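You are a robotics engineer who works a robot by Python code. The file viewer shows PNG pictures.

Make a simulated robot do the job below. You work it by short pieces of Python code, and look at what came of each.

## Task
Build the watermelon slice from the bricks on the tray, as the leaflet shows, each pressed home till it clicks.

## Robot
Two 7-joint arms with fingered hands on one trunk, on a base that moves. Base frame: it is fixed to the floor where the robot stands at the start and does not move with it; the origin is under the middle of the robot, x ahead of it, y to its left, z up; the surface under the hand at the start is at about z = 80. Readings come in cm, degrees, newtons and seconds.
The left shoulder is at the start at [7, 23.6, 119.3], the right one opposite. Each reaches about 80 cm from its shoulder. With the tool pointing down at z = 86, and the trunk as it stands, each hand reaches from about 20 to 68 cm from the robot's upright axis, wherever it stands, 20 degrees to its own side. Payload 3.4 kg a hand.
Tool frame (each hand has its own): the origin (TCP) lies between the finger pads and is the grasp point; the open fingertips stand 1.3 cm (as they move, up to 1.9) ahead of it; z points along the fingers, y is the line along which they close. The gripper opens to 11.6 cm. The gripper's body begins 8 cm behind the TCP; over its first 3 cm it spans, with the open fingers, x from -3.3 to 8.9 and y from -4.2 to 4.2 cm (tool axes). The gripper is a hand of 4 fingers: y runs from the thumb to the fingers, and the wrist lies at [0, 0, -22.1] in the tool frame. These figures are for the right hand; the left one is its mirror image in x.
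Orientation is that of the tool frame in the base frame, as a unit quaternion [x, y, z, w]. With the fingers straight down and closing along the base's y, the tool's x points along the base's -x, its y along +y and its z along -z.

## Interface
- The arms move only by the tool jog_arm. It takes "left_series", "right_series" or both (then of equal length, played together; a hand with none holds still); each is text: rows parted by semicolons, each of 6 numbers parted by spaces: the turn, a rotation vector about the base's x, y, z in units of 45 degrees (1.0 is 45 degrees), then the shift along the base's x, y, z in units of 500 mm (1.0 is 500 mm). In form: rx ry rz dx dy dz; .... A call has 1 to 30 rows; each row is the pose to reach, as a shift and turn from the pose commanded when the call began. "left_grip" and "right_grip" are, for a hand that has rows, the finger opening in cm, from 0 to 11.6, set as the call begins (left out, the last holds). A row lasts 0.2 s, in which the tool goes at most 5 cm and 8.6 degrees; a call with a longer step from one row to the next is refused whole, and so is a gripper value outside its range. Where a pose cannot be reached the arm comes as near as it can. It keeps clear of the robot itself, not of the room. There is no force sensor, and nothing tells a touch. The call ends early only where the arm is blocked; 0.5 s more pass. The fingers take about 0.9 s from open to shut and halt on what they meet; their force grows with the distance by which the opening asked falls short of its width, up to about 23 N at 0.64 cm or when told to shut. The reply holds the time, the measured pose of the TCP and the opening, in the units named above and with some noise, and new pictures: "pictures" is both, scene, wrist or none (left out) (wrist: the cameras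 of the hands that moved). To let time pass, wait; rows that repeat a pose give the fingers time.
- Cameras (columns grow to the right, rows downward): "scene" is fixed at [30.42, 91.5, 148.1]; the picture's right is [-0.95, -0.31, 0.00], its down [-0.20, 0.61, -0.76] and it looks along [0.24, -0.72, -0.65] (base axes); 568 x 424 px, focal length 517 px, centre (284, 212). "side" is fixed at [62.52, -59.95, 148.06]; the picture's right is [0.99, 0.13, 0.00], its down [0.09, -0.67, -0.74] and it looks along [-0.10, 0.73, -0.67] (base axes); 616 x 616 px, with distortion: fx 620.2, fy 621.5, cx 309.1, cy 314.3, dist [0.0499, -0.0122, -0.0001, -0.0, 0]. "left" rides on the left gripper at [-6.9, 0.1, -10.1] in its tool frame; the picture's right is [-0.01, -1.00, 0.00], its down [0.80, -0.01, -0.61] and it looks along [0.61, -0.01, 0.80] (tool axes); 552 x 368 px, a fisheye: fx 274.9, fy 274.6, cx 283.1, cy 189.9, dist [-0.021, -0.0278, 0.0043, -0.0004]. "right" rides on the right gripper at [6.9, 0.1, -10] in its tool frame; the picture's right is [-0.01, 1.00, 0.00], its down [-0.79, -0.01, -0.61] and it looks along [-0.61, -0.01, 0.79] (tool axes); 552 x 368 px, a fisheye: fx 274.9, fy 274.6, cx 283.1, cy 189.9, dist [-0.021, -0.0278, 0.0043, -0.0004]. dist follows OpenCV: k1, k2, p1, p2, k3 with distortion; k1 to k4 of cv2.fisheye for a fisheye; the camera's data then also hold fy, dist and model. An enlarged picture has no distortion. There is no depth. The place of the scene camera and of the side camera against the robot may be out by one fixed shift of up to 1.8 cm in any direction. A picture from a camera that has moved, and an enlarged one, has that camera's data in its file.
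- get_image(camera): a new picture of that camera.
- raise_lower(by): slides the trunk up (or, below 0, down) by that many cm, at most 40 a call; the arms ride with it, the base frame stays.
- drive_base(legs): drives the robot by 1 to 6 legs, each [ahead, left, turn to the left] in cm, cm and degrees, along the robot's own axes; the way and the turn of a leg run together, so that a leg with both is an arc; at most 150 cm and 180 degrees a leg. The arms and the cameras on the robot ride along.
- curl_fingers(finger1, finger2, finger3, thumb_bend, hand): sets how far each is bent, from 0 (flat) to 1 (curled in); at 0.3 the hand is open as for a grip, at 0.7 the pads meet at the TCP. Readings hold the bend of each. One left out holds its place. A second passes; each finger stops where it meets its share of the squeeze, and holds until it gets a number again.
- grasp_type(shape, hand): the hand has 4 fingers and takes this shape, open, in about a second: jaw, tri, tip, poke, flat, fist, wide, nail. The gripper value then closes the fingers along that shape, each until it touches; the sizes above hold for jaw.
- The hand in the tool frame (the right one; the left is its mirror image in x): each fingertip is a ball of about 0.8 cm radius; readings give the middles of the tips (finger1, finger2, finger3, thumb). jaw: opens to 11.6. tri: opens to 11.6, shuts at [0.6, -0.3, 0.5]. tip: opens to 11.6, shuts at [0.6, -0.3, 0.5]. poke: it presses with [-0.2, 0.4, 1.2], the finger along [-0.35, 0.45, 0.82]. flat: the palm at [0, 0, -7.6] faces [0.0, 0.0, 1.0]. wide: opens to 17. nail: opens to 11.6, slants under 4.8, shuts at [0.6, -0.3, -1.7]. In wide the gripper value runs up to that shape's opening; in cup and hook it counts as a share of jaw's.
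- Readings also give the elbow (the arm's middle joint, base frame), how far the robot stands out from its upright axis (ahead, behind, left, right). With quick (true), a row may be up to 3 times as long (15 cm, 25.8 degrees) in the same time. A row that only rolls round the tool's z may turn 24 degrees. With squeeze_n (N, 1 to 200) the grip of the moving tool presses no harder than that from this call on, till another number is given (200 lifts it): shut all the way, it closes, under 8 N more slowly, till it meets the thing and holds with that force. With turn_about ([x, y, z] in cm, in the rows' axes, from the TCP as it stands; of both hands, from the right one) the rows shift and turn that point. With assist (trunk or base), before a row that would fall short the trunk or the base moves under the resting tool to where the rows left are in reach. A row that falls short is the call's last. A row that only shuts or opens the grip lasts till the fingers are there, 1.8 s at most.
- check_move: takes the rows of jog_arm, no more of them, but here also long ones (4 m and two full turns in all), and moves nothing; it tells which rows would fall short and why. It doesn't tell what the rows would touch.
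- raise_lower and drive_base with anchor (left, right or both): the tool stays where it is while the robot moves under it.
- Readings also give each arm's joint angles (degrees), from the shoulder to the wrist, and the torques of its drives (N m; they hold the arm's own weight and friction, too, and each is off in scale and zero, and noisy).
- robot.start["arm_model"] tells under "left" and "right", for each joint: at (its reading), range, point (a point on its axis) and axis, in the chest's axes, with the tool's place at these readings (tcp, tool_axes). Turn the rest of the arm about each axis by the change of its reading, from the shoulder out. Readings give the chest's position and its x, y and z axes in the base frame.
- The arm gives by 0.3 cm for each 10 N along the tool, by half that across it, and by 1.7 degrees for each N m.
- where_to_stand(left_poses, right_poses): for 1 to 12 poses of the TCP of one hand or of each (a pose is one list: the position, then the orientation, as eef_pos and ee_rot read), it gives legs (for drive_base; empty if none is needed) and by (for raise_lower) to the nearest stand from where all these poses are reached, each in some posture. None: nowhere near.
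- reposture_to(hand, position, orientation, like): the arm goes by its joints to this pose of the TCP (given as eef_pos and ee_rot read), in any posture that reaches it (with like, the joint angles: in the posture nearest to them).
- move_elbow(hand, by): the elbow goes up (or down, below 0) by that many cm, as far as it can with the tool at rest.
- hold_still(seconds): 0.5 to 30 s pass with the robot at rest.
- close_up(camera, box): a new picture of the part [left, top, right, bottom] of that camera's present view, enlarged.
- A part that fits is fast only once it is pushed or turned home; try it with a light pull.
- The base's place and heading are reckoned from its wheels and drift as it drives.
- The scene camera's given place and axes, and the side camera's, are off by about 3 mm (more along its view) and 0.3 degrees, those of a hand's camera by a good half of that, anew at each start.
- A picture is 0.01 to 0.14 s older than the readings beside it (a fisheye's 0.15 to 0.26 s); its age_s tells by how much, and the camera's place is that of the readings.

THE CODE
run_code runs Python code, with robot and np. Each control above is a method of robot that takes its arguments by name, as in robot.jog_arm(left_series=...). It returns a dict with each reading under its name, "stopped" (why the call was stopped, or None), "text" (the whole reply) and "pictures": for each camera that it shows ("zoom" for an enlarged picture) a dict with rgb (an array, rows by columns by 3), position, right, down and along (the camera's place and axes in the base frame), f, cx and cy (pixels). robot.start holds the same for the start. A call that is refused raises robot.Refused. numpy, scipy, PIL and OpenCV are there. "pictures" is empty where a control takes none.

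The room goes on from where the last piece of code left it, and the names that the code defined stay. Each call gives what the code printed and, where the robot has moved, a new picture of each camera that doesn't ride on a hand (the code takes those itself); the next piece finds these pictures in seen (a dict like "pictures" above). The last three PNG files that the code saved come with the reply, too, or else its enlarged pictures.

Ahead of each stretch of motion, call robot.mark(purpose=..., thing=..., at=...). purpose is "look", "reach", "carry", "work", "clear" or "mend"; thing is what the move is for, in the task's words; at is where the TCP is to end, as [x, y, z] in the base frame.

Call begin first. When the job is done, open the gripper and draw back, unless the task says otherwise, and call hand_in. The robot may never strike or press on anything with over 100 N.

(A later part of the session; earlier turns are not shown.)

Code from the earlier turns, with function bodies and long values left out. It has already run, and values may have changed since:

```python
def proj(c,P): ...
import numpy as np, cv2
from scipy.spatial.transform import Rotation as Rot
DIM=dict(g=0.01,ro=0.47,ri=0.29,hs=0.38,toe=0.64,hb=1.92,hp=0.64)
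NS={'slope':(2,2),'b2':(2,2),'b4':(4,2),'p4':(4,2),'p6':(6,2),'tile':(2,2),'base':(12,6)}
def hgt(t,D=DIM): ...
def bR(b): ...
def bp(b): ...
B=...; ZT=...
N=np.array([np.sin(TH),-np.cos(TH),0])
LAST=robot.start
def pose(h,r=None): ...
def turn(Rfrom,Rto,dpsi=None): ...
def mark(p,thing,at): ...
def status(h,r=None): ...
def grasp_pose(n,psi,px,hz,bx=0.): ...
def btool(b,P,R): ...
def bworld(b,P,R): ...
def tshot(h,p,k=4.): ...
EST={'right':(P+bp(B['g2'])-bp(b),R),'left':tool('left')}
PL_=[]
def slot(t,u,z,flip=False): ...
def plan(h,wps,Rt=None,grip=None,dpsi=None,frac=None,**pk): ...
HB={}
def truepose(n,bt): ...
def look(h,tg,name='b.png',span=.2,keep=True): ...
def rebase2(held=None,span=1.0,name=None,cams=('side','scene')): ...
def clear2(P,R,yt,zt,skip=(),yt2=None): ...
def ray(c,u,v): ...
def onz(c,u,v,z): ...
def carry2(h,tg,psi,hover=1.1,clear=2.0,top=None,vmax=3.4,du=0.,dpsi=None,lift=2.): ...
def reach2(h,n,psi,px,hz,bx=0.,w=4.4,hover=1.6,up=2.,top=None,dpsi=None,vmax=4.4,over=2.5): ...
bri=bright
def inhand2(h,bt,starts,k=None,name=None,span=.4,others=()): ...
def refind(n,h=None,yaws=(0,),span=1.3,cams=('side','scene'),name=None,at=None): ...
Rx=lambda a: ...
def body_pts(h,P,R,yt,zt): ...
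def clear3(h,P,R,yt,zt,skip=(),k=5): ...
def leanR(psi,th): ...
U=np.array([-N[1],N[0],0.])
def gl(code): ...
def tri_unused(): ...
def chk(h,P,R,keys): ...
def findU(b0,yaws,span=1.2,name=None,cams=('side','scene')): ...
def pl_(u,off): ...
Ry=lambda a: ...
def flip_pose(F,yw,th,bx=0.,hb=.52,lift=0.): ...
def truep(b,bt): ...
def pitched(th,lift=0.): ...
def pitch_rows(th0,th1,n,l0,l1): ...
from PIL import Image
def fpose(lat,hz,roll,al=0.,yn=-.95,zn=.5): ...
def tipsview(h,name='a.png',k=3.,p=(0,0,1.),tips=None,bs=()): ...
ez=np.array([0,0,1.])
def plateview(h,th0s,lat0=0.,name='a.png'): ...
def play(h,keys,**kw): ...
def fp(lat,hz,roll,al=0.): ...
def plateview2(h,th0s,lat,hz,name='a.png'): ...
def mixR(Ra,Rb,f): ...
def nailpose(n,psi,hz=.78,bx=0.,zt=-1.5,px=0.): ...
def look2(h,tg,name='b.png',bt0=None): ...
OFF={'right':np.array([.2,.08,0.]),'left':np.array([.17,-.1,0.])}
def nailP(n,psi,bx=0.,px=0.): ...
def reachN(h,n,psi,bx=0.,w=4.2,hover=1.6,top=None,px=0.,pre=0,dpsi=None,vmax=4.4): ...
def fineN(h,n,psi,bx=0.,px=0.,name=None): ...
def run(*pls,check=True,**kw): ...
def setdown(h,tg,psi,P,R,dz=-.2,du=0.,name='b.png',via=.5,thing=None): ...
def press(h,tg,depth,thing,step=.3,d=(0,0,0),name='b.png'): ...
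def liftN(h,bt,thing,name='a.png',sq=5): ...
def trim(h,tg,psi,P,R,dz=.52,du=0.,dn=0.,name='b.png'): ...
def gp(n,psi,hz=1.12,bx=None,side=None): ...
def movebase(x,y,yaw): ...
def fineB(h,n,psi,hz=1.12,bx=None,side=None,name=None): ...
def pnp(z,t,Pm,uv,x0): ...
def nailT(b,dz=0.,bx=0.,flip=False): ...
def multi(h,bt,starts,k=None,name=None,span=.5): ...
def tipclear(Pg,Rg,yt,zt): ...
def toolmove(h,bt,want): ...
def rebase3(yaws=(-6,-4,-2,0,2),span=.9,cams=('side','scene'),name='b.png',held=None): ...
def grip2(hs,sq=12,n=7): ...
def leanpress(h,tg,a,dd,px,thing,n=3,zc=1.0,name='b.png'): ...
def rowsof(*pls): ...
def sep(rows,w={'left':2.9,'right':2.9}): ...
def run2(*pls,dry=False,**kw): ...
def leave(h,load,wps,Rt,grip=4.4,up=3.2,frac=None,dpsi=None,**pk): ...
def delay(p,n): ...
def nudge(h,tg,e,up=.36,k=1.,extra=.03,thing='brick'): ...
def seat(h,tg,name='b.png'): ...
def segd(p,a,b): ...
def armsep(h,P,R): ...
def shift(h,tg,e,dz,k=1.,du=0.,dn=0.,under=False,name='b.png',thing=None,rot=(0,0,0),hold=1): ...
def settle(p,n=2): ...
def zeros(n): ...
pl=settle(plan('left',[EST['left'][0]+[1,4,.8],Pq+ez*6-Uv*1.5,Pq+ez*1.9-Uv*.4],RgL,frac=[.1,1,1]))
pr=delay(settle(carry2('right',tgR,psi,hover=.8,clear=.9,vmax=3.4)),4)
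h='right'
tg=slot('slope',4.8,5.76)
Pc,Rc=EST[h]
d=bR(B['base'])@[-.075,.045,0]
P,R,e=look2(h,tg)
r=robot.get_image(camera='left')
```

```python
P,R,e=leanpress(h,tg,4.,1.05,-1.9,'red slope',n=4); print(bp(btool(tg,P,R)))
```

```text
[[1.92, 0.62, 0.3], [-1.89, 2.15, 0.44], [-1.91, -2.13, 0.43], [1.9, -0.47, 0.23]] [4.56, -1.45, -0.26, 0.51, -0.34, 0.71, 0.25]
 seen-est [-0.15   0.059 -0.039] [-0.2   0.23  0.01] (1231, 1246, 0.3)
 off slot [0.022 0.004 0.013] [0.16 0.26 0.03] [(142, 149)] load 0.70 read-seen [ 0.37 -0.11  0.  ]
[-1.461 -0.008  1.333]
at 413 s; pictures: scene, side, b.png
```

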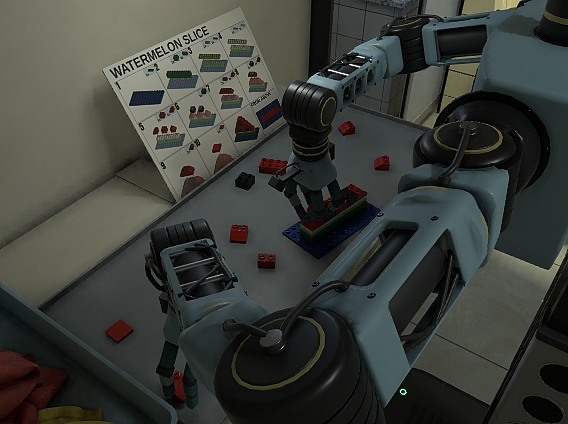

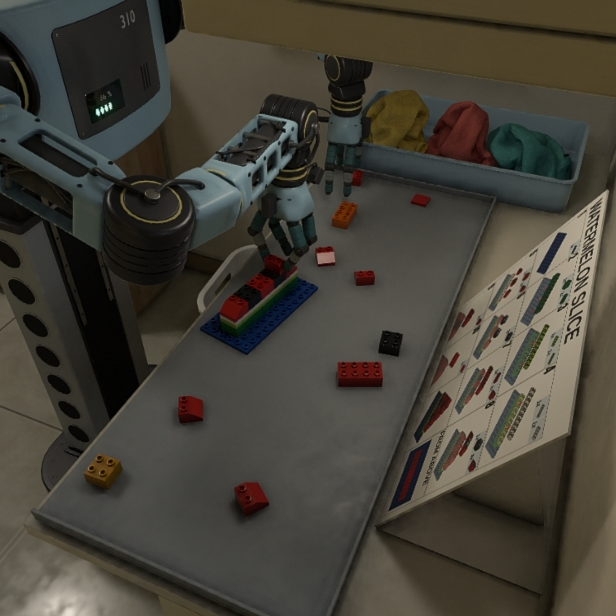

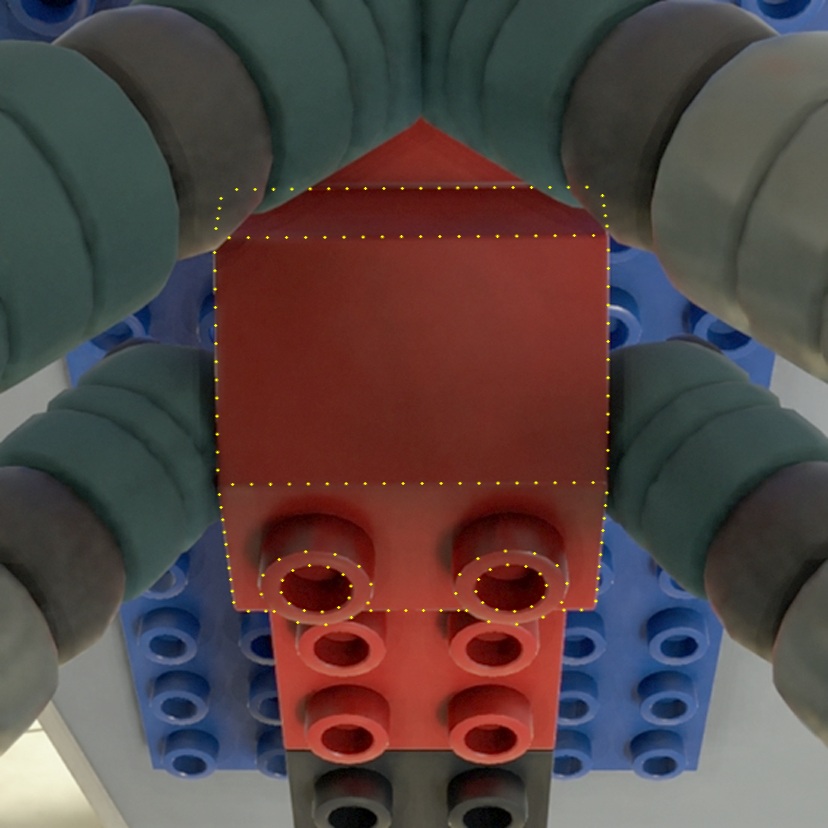

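```python
PL_.append(dict(tg)); B.pop('sE',None)
btL=inhand2('left',btool(B['sH'],*EST['left']),[(0,0,0)],span=.6,name='a.png'); Pt,Rt=truepose('sH',btL); print(Pt-EST['left'][0],turn(EST['left'][1],Rt))
import cv2
z=tshot('left',bp(btL)+[0,-2.5,-.5],3.); im=np.array(bri(z,1.6,1100)).copy(); s=im.shape[1]/z['rgb'].shape[1]
Nv=np.array([N[0],N[1],0]); Uv=np.array([U[0],U[1],0])
for uu,zz,col in((73.7,ZT,(255,255,0)),(73.7,ZT+1.2,(255,0,255)),(74.9,87.6,(0,255,255))):
    for n_ in np.arange(33,46,.4):
        q=proj(z,Rt.T@(Nv*n_+Uv*uu+ez*zz-Pt))[0]; cv2.circle(im,(int(q[0]*s),int(q[1]*s)),2,col,-1)
Image.fromarray(im).save('b.png')
refind('r4',span=.4); psiR=B['r4']['yaw']-180; PgR,RgR=grasp_pose('r4',psiR,0,1.35); print(clear3('right',PgR,RgR,3.,.45,skip=('r4',)))
```

```text
held [ 1.92  -3.728  3.514] [0.13 0.32 0.39] [(190, 208)]
  tips on brick [[3.73, 9.55, 3.02], [-0.03, 9.53, 3.02], [-0.0, -2.13, 3.09], [3.78, -1.97, 3.05]]
[-0.205 -0.009 -0.267] [-0.103  0.332  0.393]
r4 moved [ 0. -0.  0.] 0.0 [(368, 392), (246, 251)]
[('k2', (1.19, 'f')), ('tray', (2.77, 'f')), ('rimB', (4.86, 'f')), ('leaflet', (5.6, 'cam')), ('base', (11.47, 'f'))]
at 417 s; pictures: a.png, b.png
```

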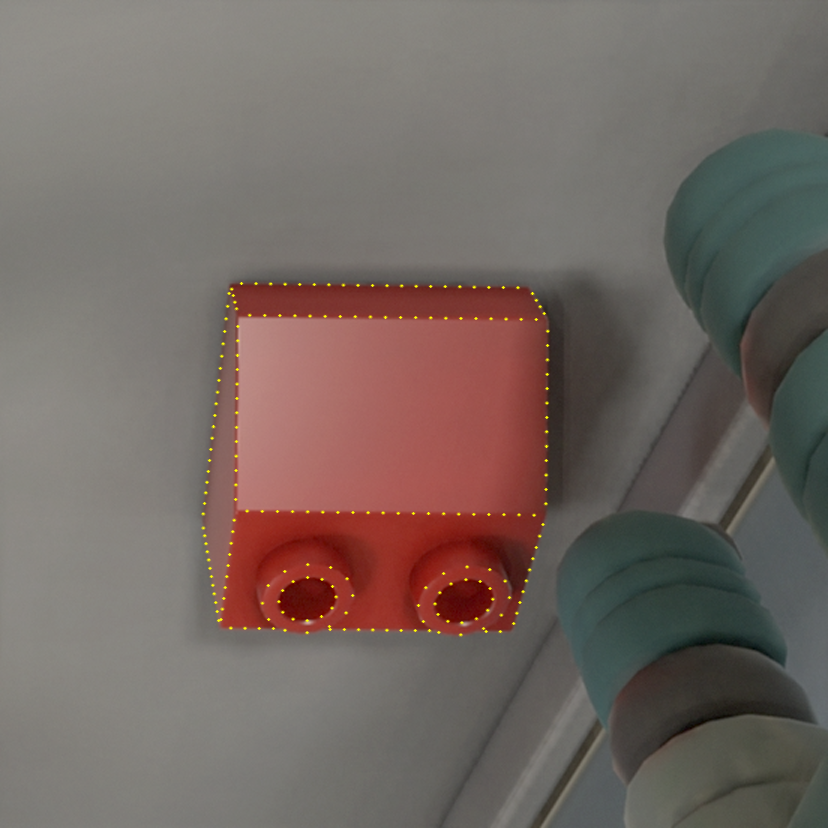

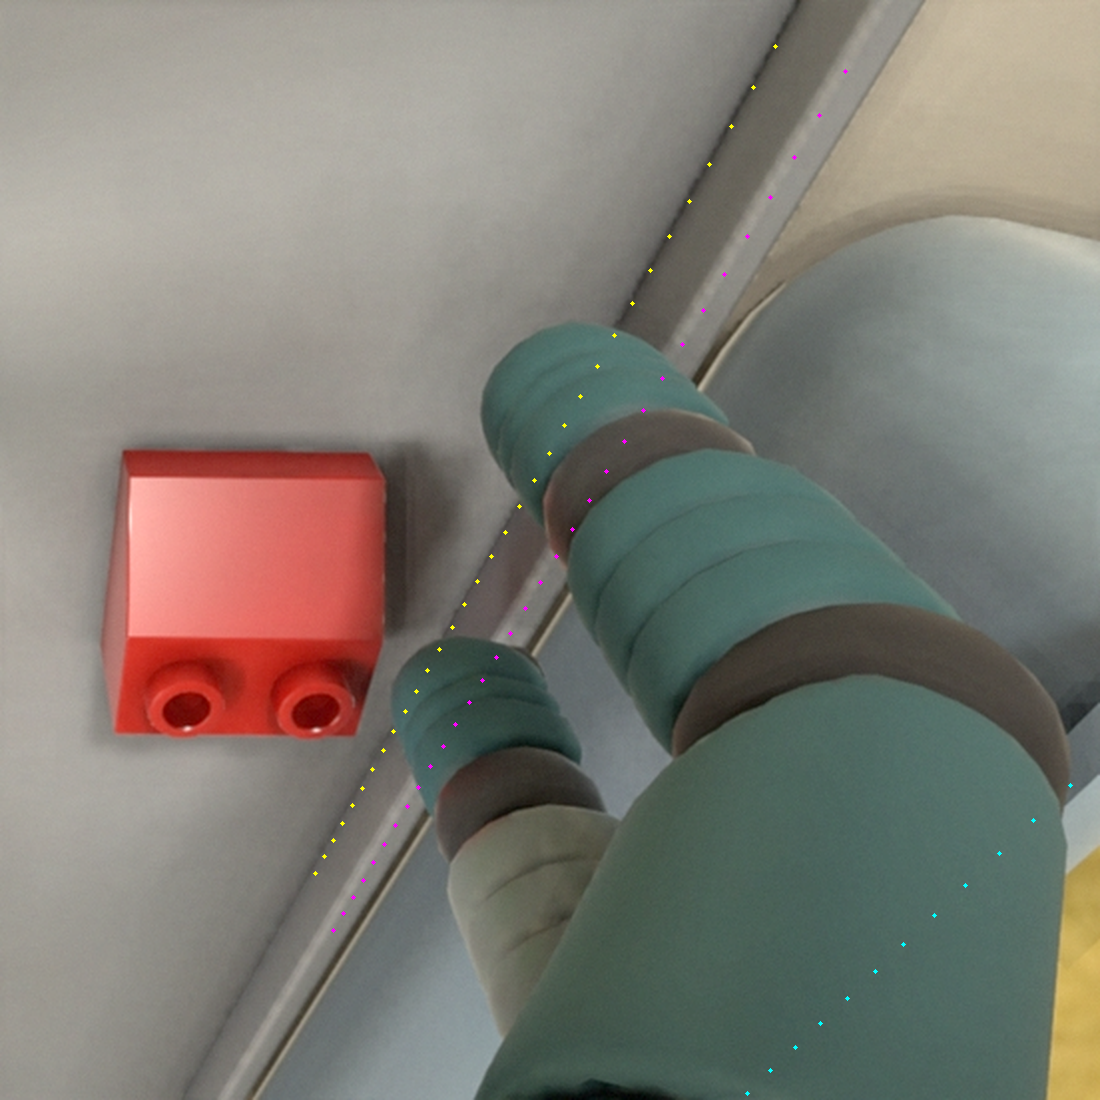

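```python
wantL=dict(t='slope',x=1.7,y=-3.38,z=1.78,R=np.diag([-1.,1,-1]),yaw=0.)
PgL,RgL=toolmove('left',btL,wantL); P_=EST['left'][0]; print(PgL-P_, clear3('left',PgL+(Pt-P_),RgL,5.8,.5,skip=('sH',)))
pl=plan('left',[np.r_[PgL[:2],P_[2]-.3],PgL],RgL,rnd=0,vmax=.5); pl['post']=4
pr=settle(leave('right',.7,[np.r_[PgR[:2]+[-1.5,2],89.5],PgR+ez*1.6],RgR,up=3.0),1)
mark('reach','red 2x4 brick',PgR); run2(pl,pr,squeeze_n=12)
btL=inhand2('left',wantL,[(0,0,0)],span=.4,name='a.png')
PgR,RgR=fineB('right','r4',psiR,hz=1.35,side=0.,name='b.png')
```

```text
[ 0.221  0.336 -1.752] [('rimL', (0.31, 'f')), ('bin', (0.59, 'f')), ('or', (1.04, 'f')), ('tray', (2.96, 'f')), ('ti', (11.96, 'f'))]
left 14 rows t=420.1 sep 19.7 read-est [ 0.19 -0.13 -0.27] [-0.11  0.1  -0.04] w 10.06
right 14 rows t=420.1 sep 19.7 read-est [ 0.14 -0.03  0.21] [ 0.21  0.24 -0.11] w 4.38
 held [ 1.579 -3.354  1.866] [ 0.1   0.04 -0.36] [(180, 204)]
  tips on brick [[3.53, 9.13, 1.35], [-0.23, 9.16, 1.36], [-0.36, -2.5, 1.44], [3.42, -2.39, 1.38]]
 held [0.089 0.049 3.666] [-0.34  0.25 -0.12] [(334, 350)]
 true-est [-0.08  0.02  0.22] [ 0.31  0.29 -0.12] read [ 0.14 -0.03  0.21]
at 420 s; pictures: scene, side, a.png, b.png
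```

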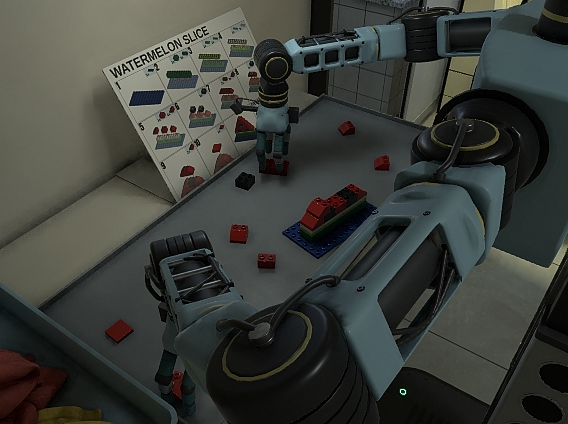

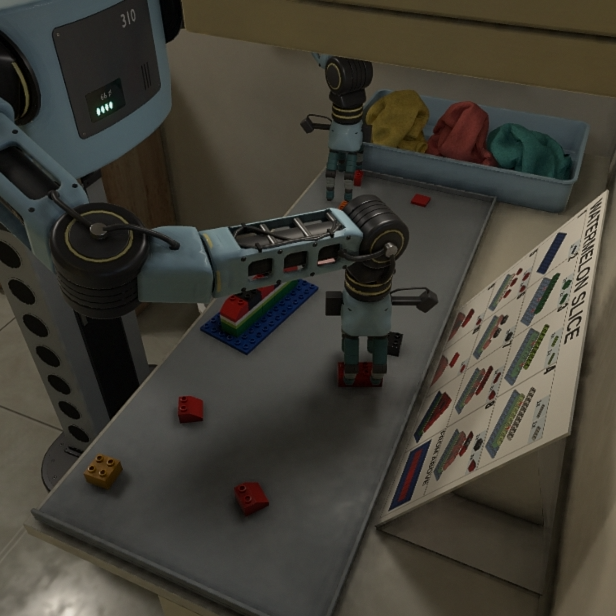

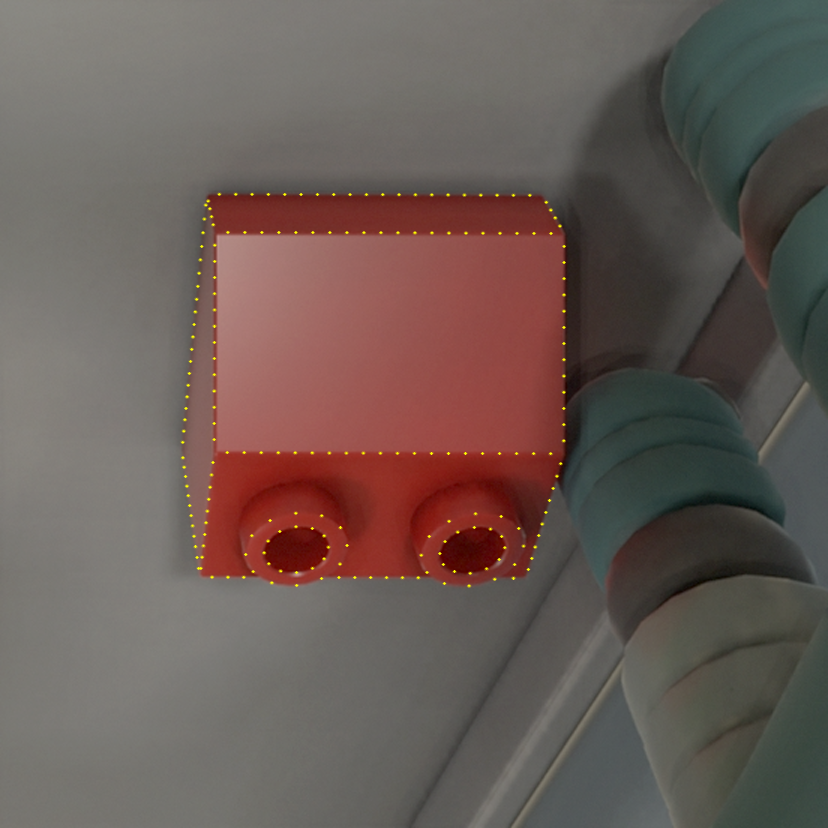

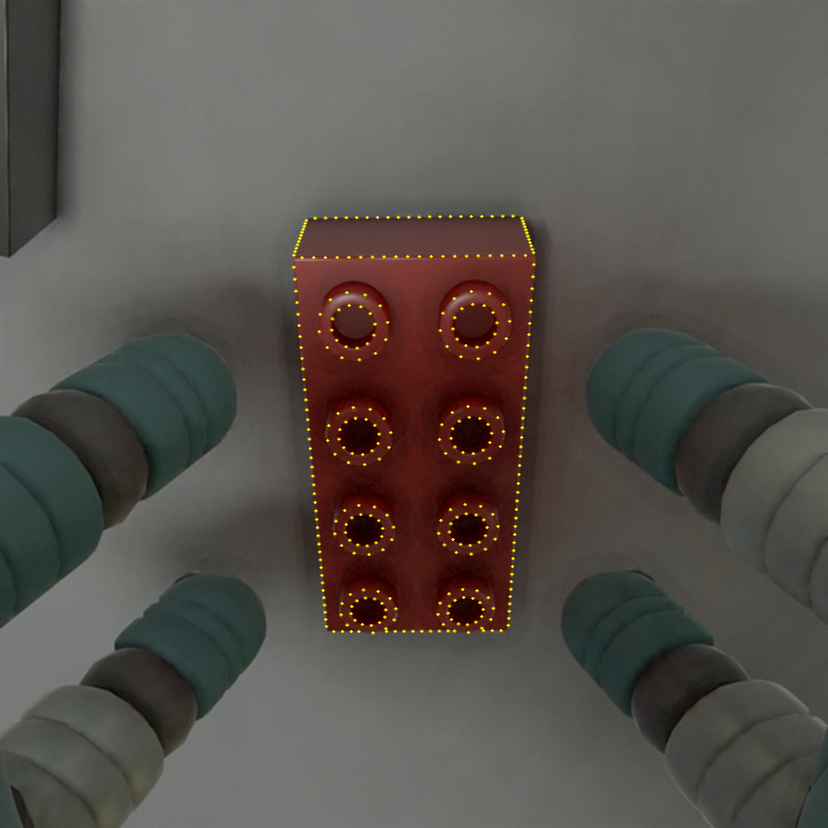

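```python
P_,R_=EST['left']; pl=plan('left',[P_-ez*.1],R_,grip=3.5); pr=settle(plan('right',[PgR+ez*.05],RgR,nmin=4),2)
run2(pl,pr,squeeze_n=12); print(LAST['left_fingertips'])
btL=inhand2('left',dict(wantL,y=-.2,x=1.6),[(0,0,0),(0,0,0,0,0,10),(0,0,0,0,0,-10),(0,0,0,0,0,20),(0,0,0,0,0,-20)],span=.6,name='a.png')
wantR=dict(t='b4',x=0.,y=0.,z=1.85,R=np.diag([1.,-1,-1]),yaw=0.); btR=inhand2('right',wantR,[(0,0,0)],span=.3,name='b.png')
```

```text
left 6 rows t=421.9 sep 39.3 read-est [ 0.21 -0.13 -0.18] [-0.11  0.1  -0.15] w 3.38
right 6 rows t=421.9 sep 39.3 read-est [ 0.36 -0.23 -0.13] [ 0.22  0.13 -0.23] w 4.38
[[-1.94, 2.49, 0.56], [1.9, 2.39, 0.56], [1.87, -2.45, 0.43], [-1.77, -2.52, 0.54]]
 held [ 1.488 -0.176  1.701] [6.54 0.66 2.75] [(154, 169)]
  tips on brick [[3.28, 2.68, 1.49], [-0.55, 2.4, 1.42], [-0.28, -2.42, 1.0], [3.36, -2.3, 0.93]]
 held [-0.099 -0.108  1.771] [-0.36  0.16 -0.09] [(331, 346)]
  tips on brick [[2.0, -3.14, 1.29], [-1.79, -3.17, 1.29], [-1.85, 2.85, 1.32], [2.0, 2.88, 1.29]]
at 422 s; pictures: scene, side, a.png, b.png
```

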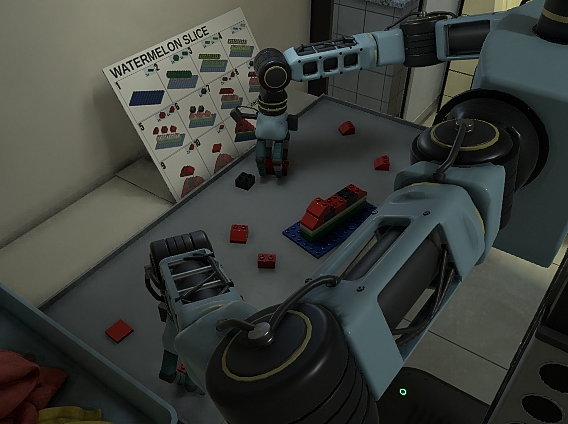

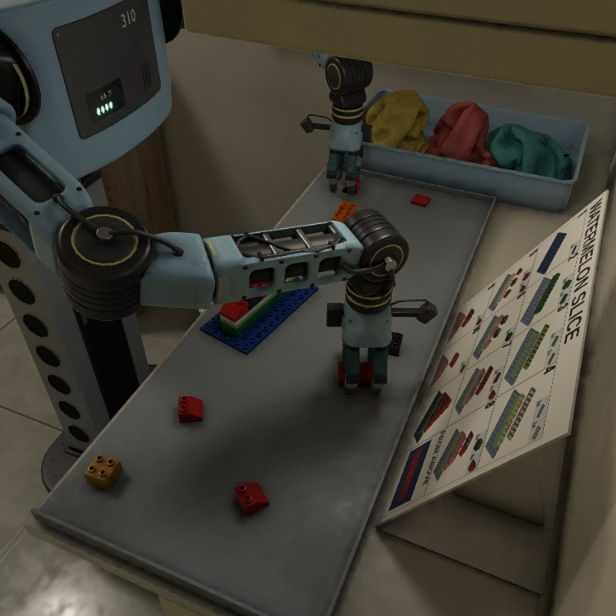

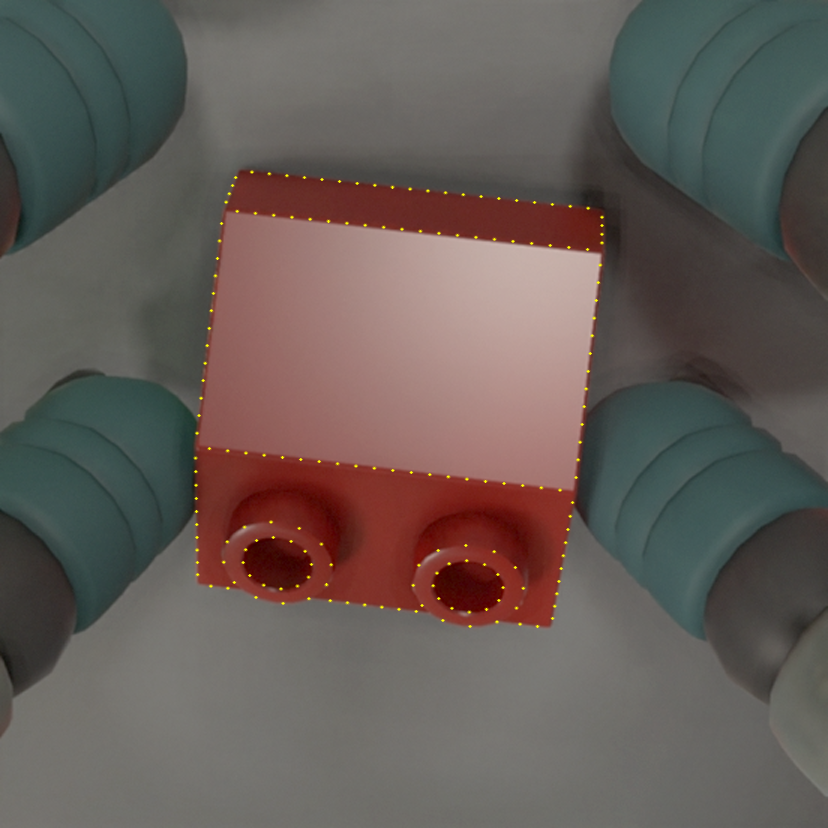

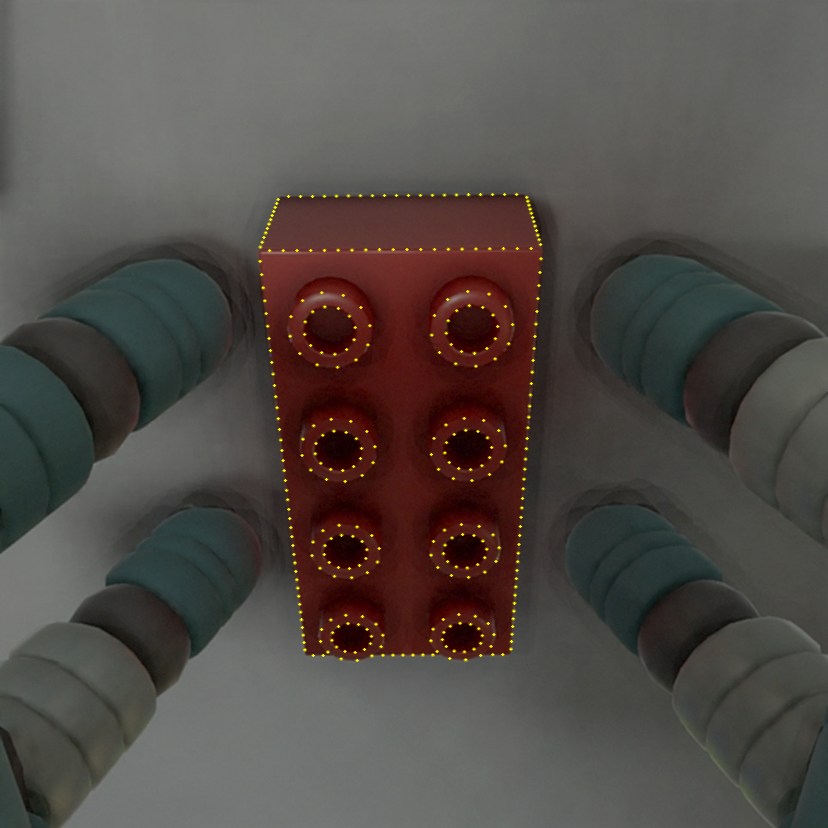

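```python
grip2(['left','right'],n=1)
btL=inhand2('left',btL,[(0,0,0),(0,0,0,-5,0,0),(0,0,0,-5,0,-3)],span=.4,name='a.png'); btR=inhand2('right',btR,[(0,0,0)],span=.3,name='b.png')
```

```text
left 427.0 0.92 [[-1.95, 0.62, 0.26], [1.9, 2.03, 0.45], [1.99, -2.27, 0.37], [-1.82, -0.38, 0.33]]
right 427.0 2.68 [[1.88, 2.23, 0.39], [-1.94, 2.11, 0.5], [-1.9, -2.06, 0.43], [1.91, -1.99, 0.38]]
 held [ 1.412 -0.194  1.672] [-0.3   0.25  2.24] [(102, 110)]
  tips on brick [[3.32, 0.95, 1.42], [-0.58, 2.21, 1.21], [-0.5, -2.09, 1.31], [3.23, -0.05, 1.36]]
 held [-0.096  0.034  1.721] [0.17 0.29 1.1 ] [(300, 316)]
  tips on brick [[2.02, -2.15, 1.33], [-1.8, -2.11, 1.24], [-1.84, 2.06, 1.29], [1.97, 2.07, 1.32]]
at 428 s; pictures: scene, side, a.png, b.png
```

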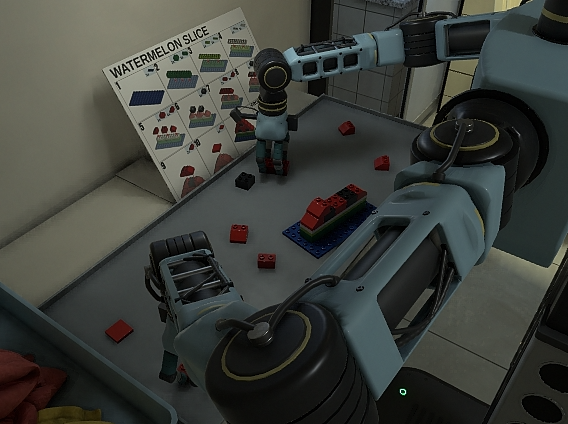

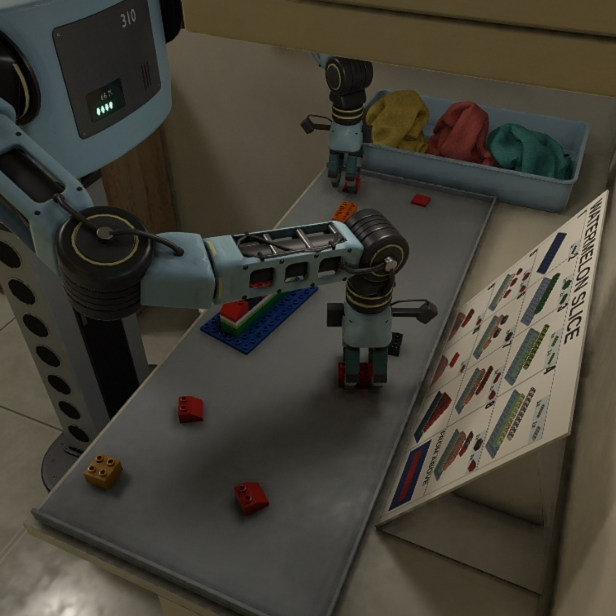

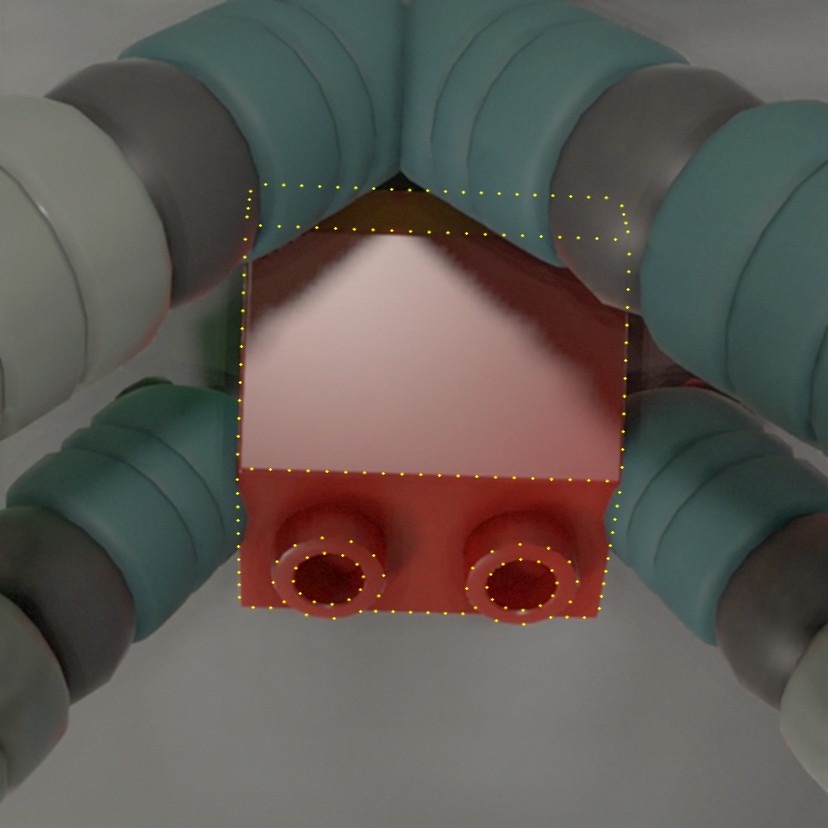

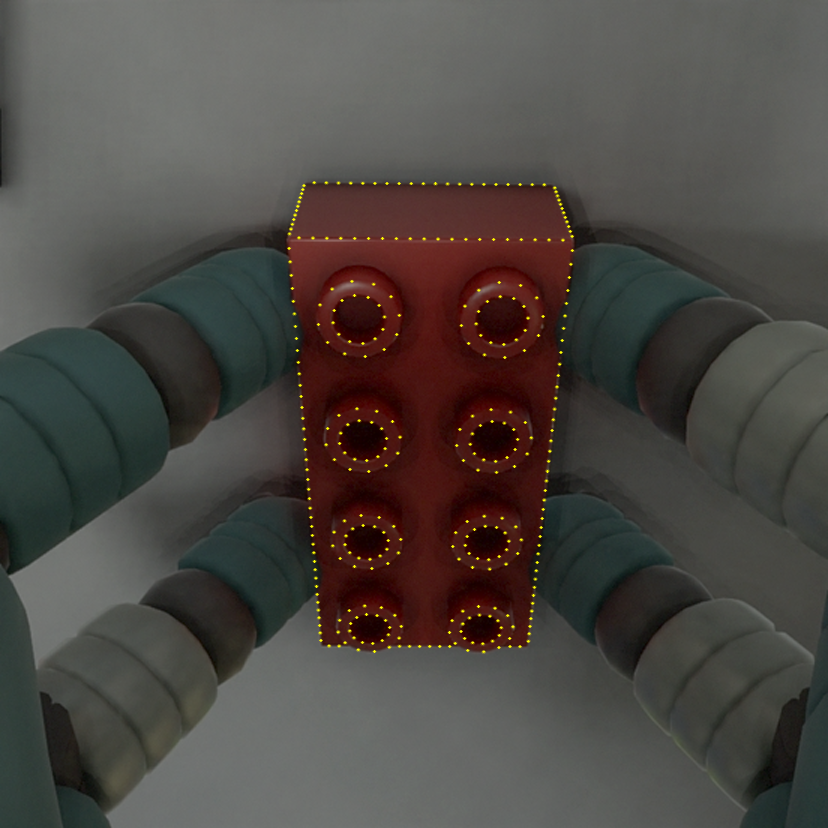

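```python
HB['left']=btL; HB['right']=btR; h='right'; tg=slot('b4',0,5.76); psi=B['base']['yaw']-180
p=settle(carry2(h,tg,psi,hover=.85,clear=1.9,vmax=3.8,du=-.3)); mark('carry','red 2x4 brick',p['end'][0])
run2(p); print(LAST['right_fingertips'])
rebase2(span=.3,held=bworld(HB[h],*EST[h]),cams=('side',)); tg=slot('b4',0,5.76)
P,R,e=look(h,tg); OFF[h]=pose(h)[0]-P
```

```text
right 13 rows t=430.9 sep 26.8 read-est [ 0.28 -0.12 -0.15] [-0.    0.35 -0.25] w 2.68
[[1.88, 2.23, 0.39], [-1.94, 2.11, 0.5], [-1.9, -2.06, 0.43], [1.91, -1.99, 0.38]]
 plate moved [-0.056 -0.088  0.   ] -0.35 [(1069, 1132)]
 held [-0.075  0.021  1.705] [0.18 0.37 1.  ] [(287, 298)]
 seen-est [ 0.083 -0.142 -0.068] [ 0.19  0.25 -0.29] (840, 855, 0.32)
 off slot [-0.31  -0.029  0.797] [ 0.31 -0.13  0.16]
at 432 s; pictures: scene, side, b.png
```

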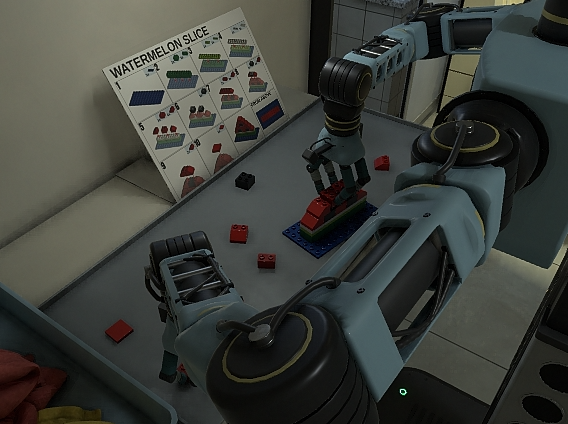

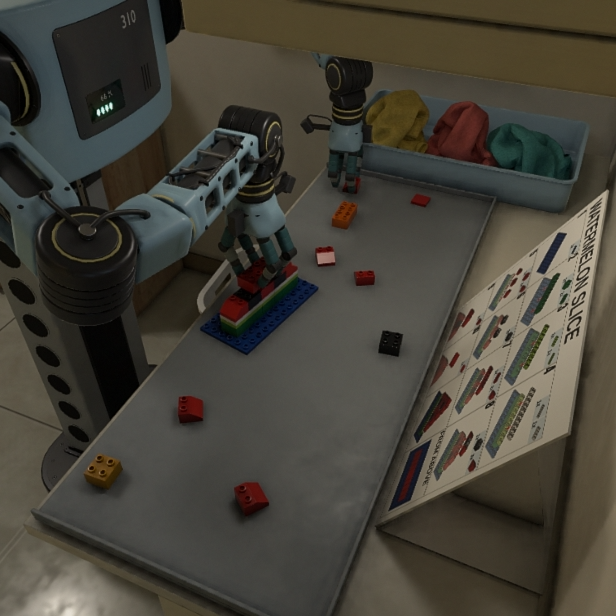

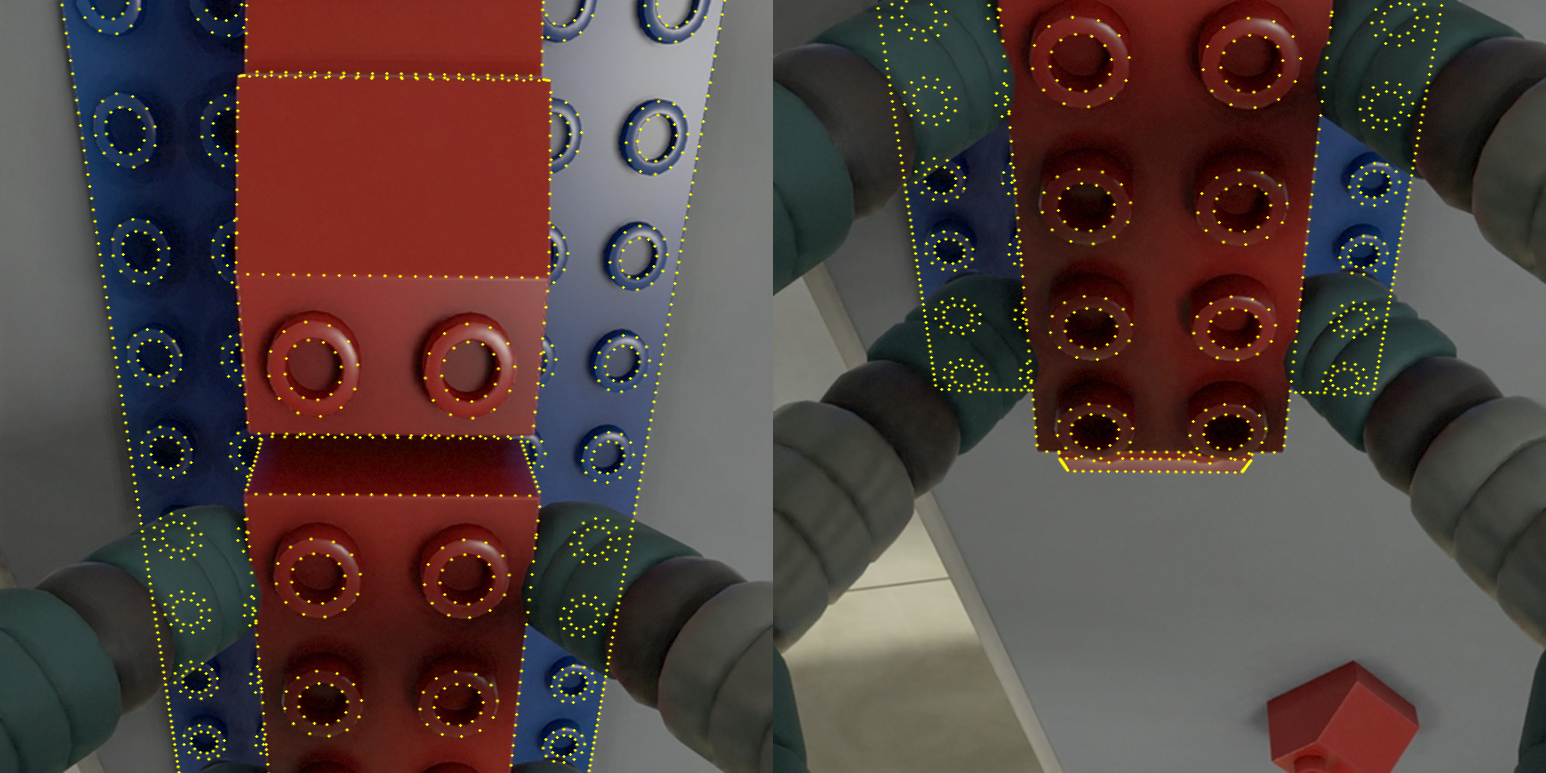

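```python
P,R,e=shift(h,tg,e,.54)
```

```text
held [-0.073  0.014  1.7  ] [0.19 0.44 0.94] [(281, 292)]
 seen-est [ 0.062 -0.139 -0.027] [ 0.18  0.27 -0.32] (874, 894, 0.31)
 off slot [-0.005  0.027  0.586] [ 0.34 -0.19  0.19]
at 435 s; pictures: scene, side, b.png
```

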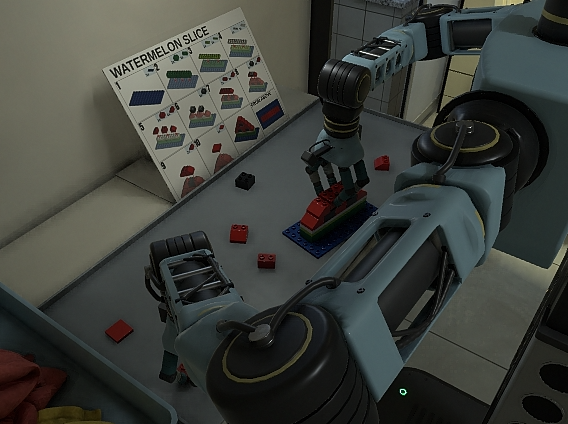

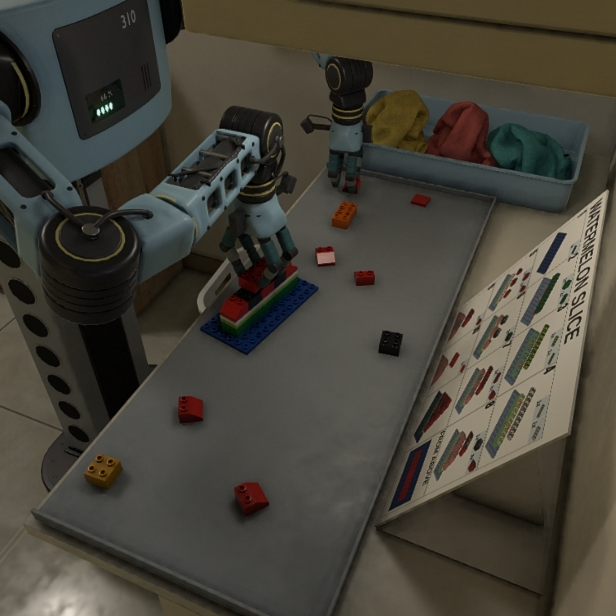

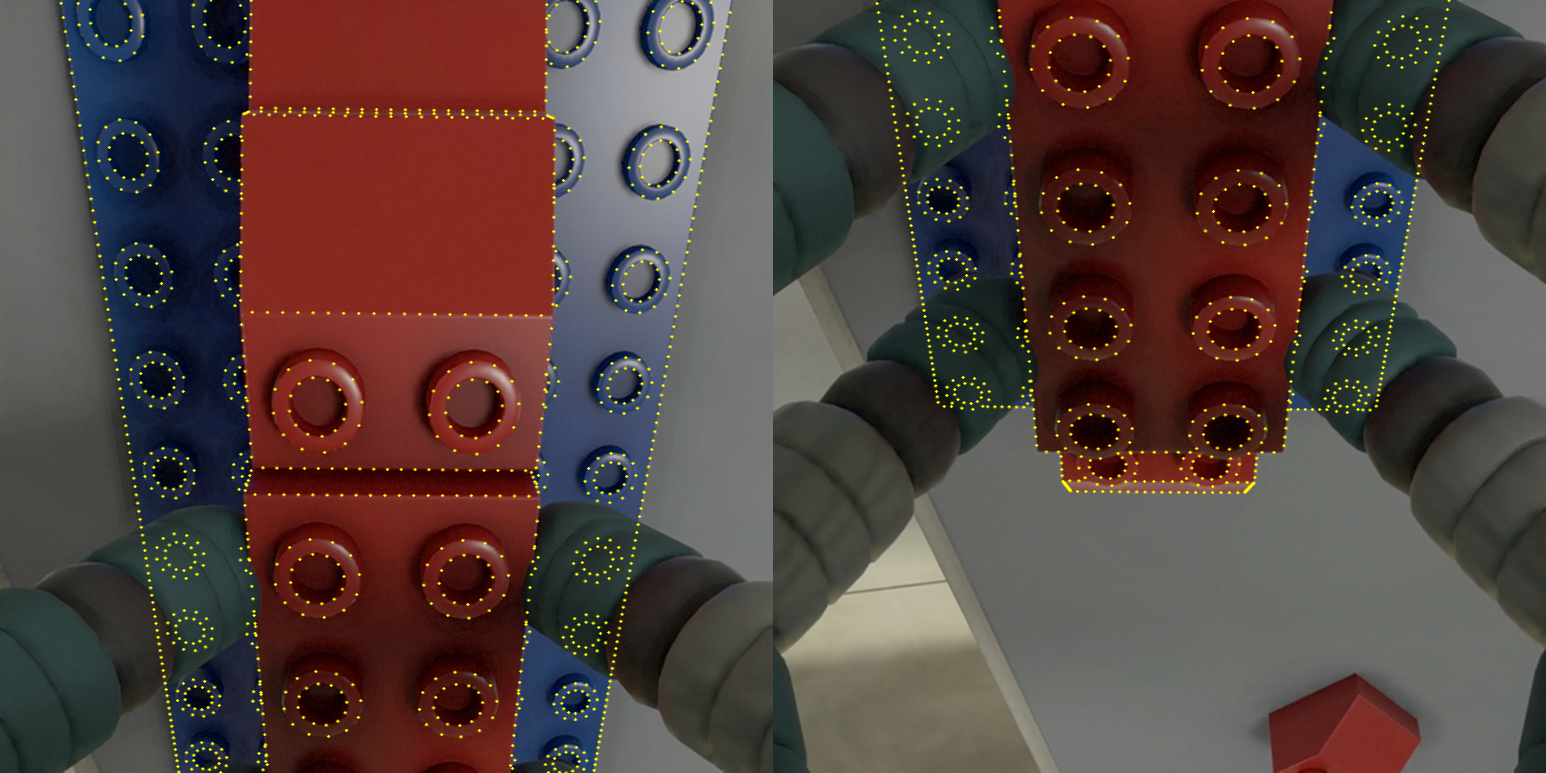

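```python
P,R,e=press(h,tg,1.8,'red 2x4 brick',step=.3,d=bR(B['base'])@[0,-.02,0]); print(bp(btool(tg,P,R)))
```

```text
tq [0.47, 0.77, -2.91, -1.9, -0.58, 1.15, 0.08] [[1.83, 2.12, 0.39], [-1.95, 2.0, 0.36], [-1.9, -2.06, 0.43], [1.97, -2.03, 0.37]]
 seen-est [ 0.025 -0.047  0.035] [ 0.28 -0.01 -0.35] (879, 902, 0.3)
 off slot [ 0.008 -0.01   0.02 ] [ 0.12 -0.11 -0.06] [(275, 281)] load 1.01 read-seen [ 0.24  0.12 -0.1 ]
[-0.102 -0.036  1.521]
at 439 s; pictures: scene, side, b.png
```

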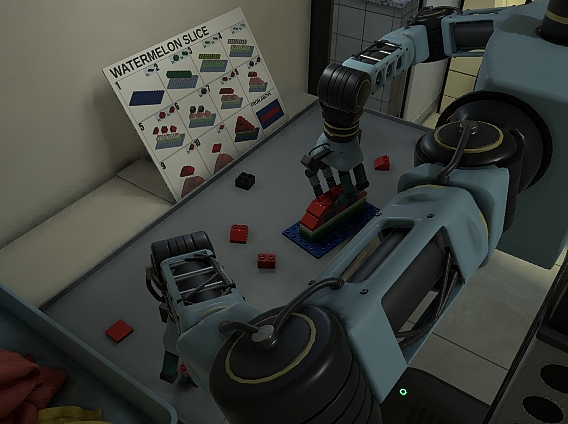

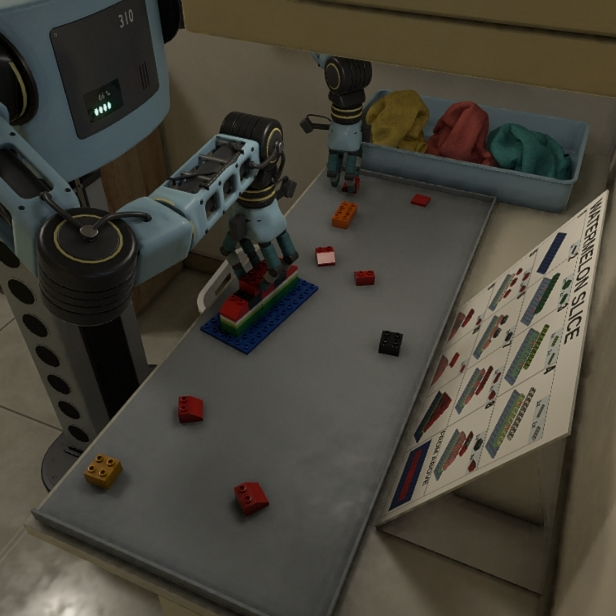

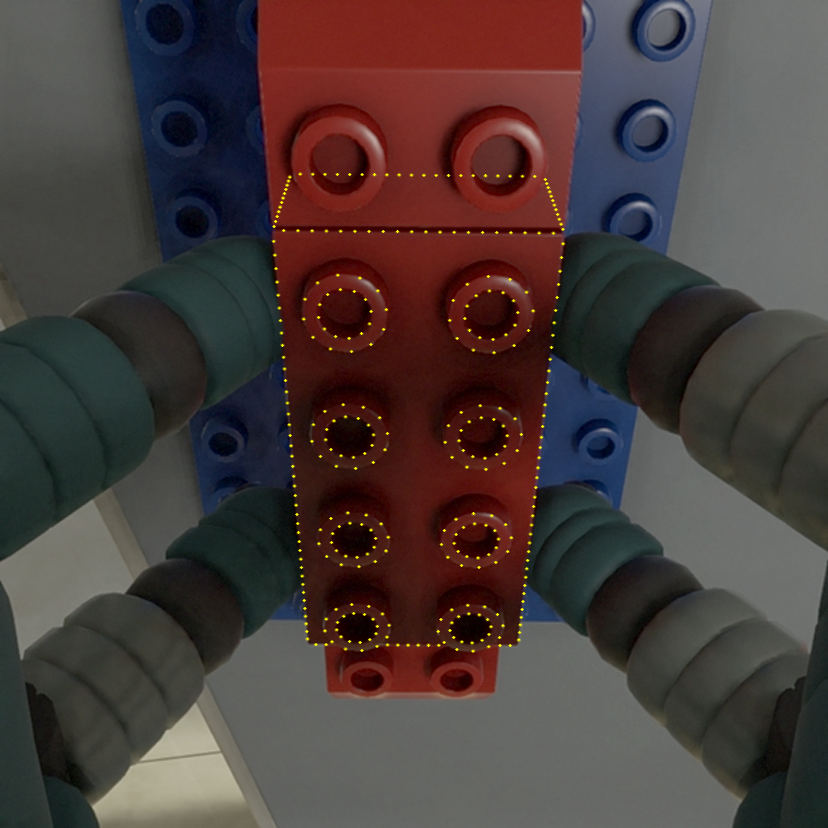

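```python
PL_.append(dict(tg)); B.pop('r4',None)
def wallclear(h,rows,held=True,yt=2.9):
    """least distance of the held brick's lower corners and of the fingertips from the wall, along the rows"""
    P0,R0_=EST[h]; out=[]; prev=(np.zeros(3),np.zeros(3)); bt=HB[h]; nx,ny=NS[bt['t']]
    loc=[bp(bt)+bR(bt)@[a*(nx*.8-.03),b*(ny*.8-.03),0] for a in(-1,-.5,0,.5,1) for b in(-1,0,1)] if held else []
    tips=[np.array(t) for t in LAST[h+'_fingertips']] if held else [np.array([x,s*yt,.5]) for x in(1.9,-1.9) for s in(1,-1)]
    for w,d in rows:
        best=9
        for f in(.25,.5,.75,1):
            Pq=P0+prev[1]+(d-prev[1])*f; Rq=Rot.from_rotvec(prev[0]+(w-prev[0])*f).as_matrix()@R0_
            for p,rad in [(q,0.) for q in loc]+[(t,.8) for t in tips]:
                W_=Pq+Rq@p
                for b in PL_[-8:]:
                    q=bR(b).T@(W_-bp(b)); mx,my=NS[b['t']]; hx,hy,hz=mx*.8-.03,my*.8-.03,hgt(b['t'],DIM)
                    if b['t']=='slope':
                        dd=max(np.linalg.norm(np.maximum([abs(q[0])-hx,abs(q[1])-hy,q[2]-hz],0)),(q[0]*1.208+(q[2]-hz)*1.571)/1.982)
                        ds=np.linalg.norm(np.maximum([abs(q[0]+.8)-.46,abs(q[1])-1.26,q[2]-hz-.42],0))
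                    else:
                        dd=np.linalg.norm(np.maximum([abs(q[0])-hx,abs(q[1])-hy,q[2]-hz],0)); ds=np.linalg.norm(np.maximum([abs(q[0])-hx+.31,abs(q[1])-1.26,q[2]-hz-.42],0))
                    best=min(best,dd-rad,ds-rad)
        out.append(round(float(best),2)); prev=(w,d)
    return out
refind('sC',span=.4,cams=('side',)); psiR=B['sC']['yaw']-180; PgR,RgR,px=gp('sC',psiR,hz=1.25,bx=-.3); print(px,clear3('right',PgR,RgR,3.,.45,skip=('sC',)))
pr=settle(leave('right',.95,[np.r_[PgR[:2]+[-.5,3],89.5],PgR+ez*1.6],RgR,up=3.0),5)
tgL=slot('slope',-4.8,5.76,True); psi=B['base']['yaw']-180
pl=delay(settle(carry2('left',tgL,psi,hover=.85,clear=2.5,vmax=4.4,du=-.45)),1)
rows=run2(pl,pr,dry=True); print(wallclear('left',rows['left']),wallclear('right',rows['right'],held=False))
```

```text
sC moved [ 0.01 -0.01  0.  ] 0.0 [(216, 222)]
-1.9 [('tray', (2.67, 'f')), ('rimB', (7.6, 'f')), ('rimR', (7.76, 'f')), ('sB', (8.12, 'f')), ('leaflet', (9.4, 'f'))]
18 rows, sep [26.8, 26.1, 25.5, 26.3, 26.2, 26.2, 26.5, 27.0, 27.3, 27.3, 26.9, 25.5, 22.8, 19.4, 17.2, 16.8, 16.8, 16.8] every row is in reach
left fingertips at the last pose, as now bent (base frame): [[42.4, 6.2, 88.7], [45.3, 9.1, 88.5], [41.5, 10.9, 88.6], [41.6, 6.8, 88.7]]
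right fingertips at the last pose, as now bent (base frame): [[55.3, -20.1, 83.8], [52.2, -22.3, 83.8], [49.8, -19.0, 83.9], [52.8, -16.7, 83.8]]
[9.0, 9.0, 9.0, 9.0, 9.0, 9.0, 9.0, 9.0, 8.15, 4.93, 2.38, 1.05, 1.05, 1.04, 0.18, 0.45, 0.46, 0.46] [0.35, 0.35, 0.37, 0.58, 0.57, 1.56, 4.36, 7.04, 9.0, 9.0, 9.0, 9.0, 9.0, 9.0, 9.0, 9.0, 9.0, 9.0]
at 441 s; pictures: scene, side, 1516_zoom.png
```

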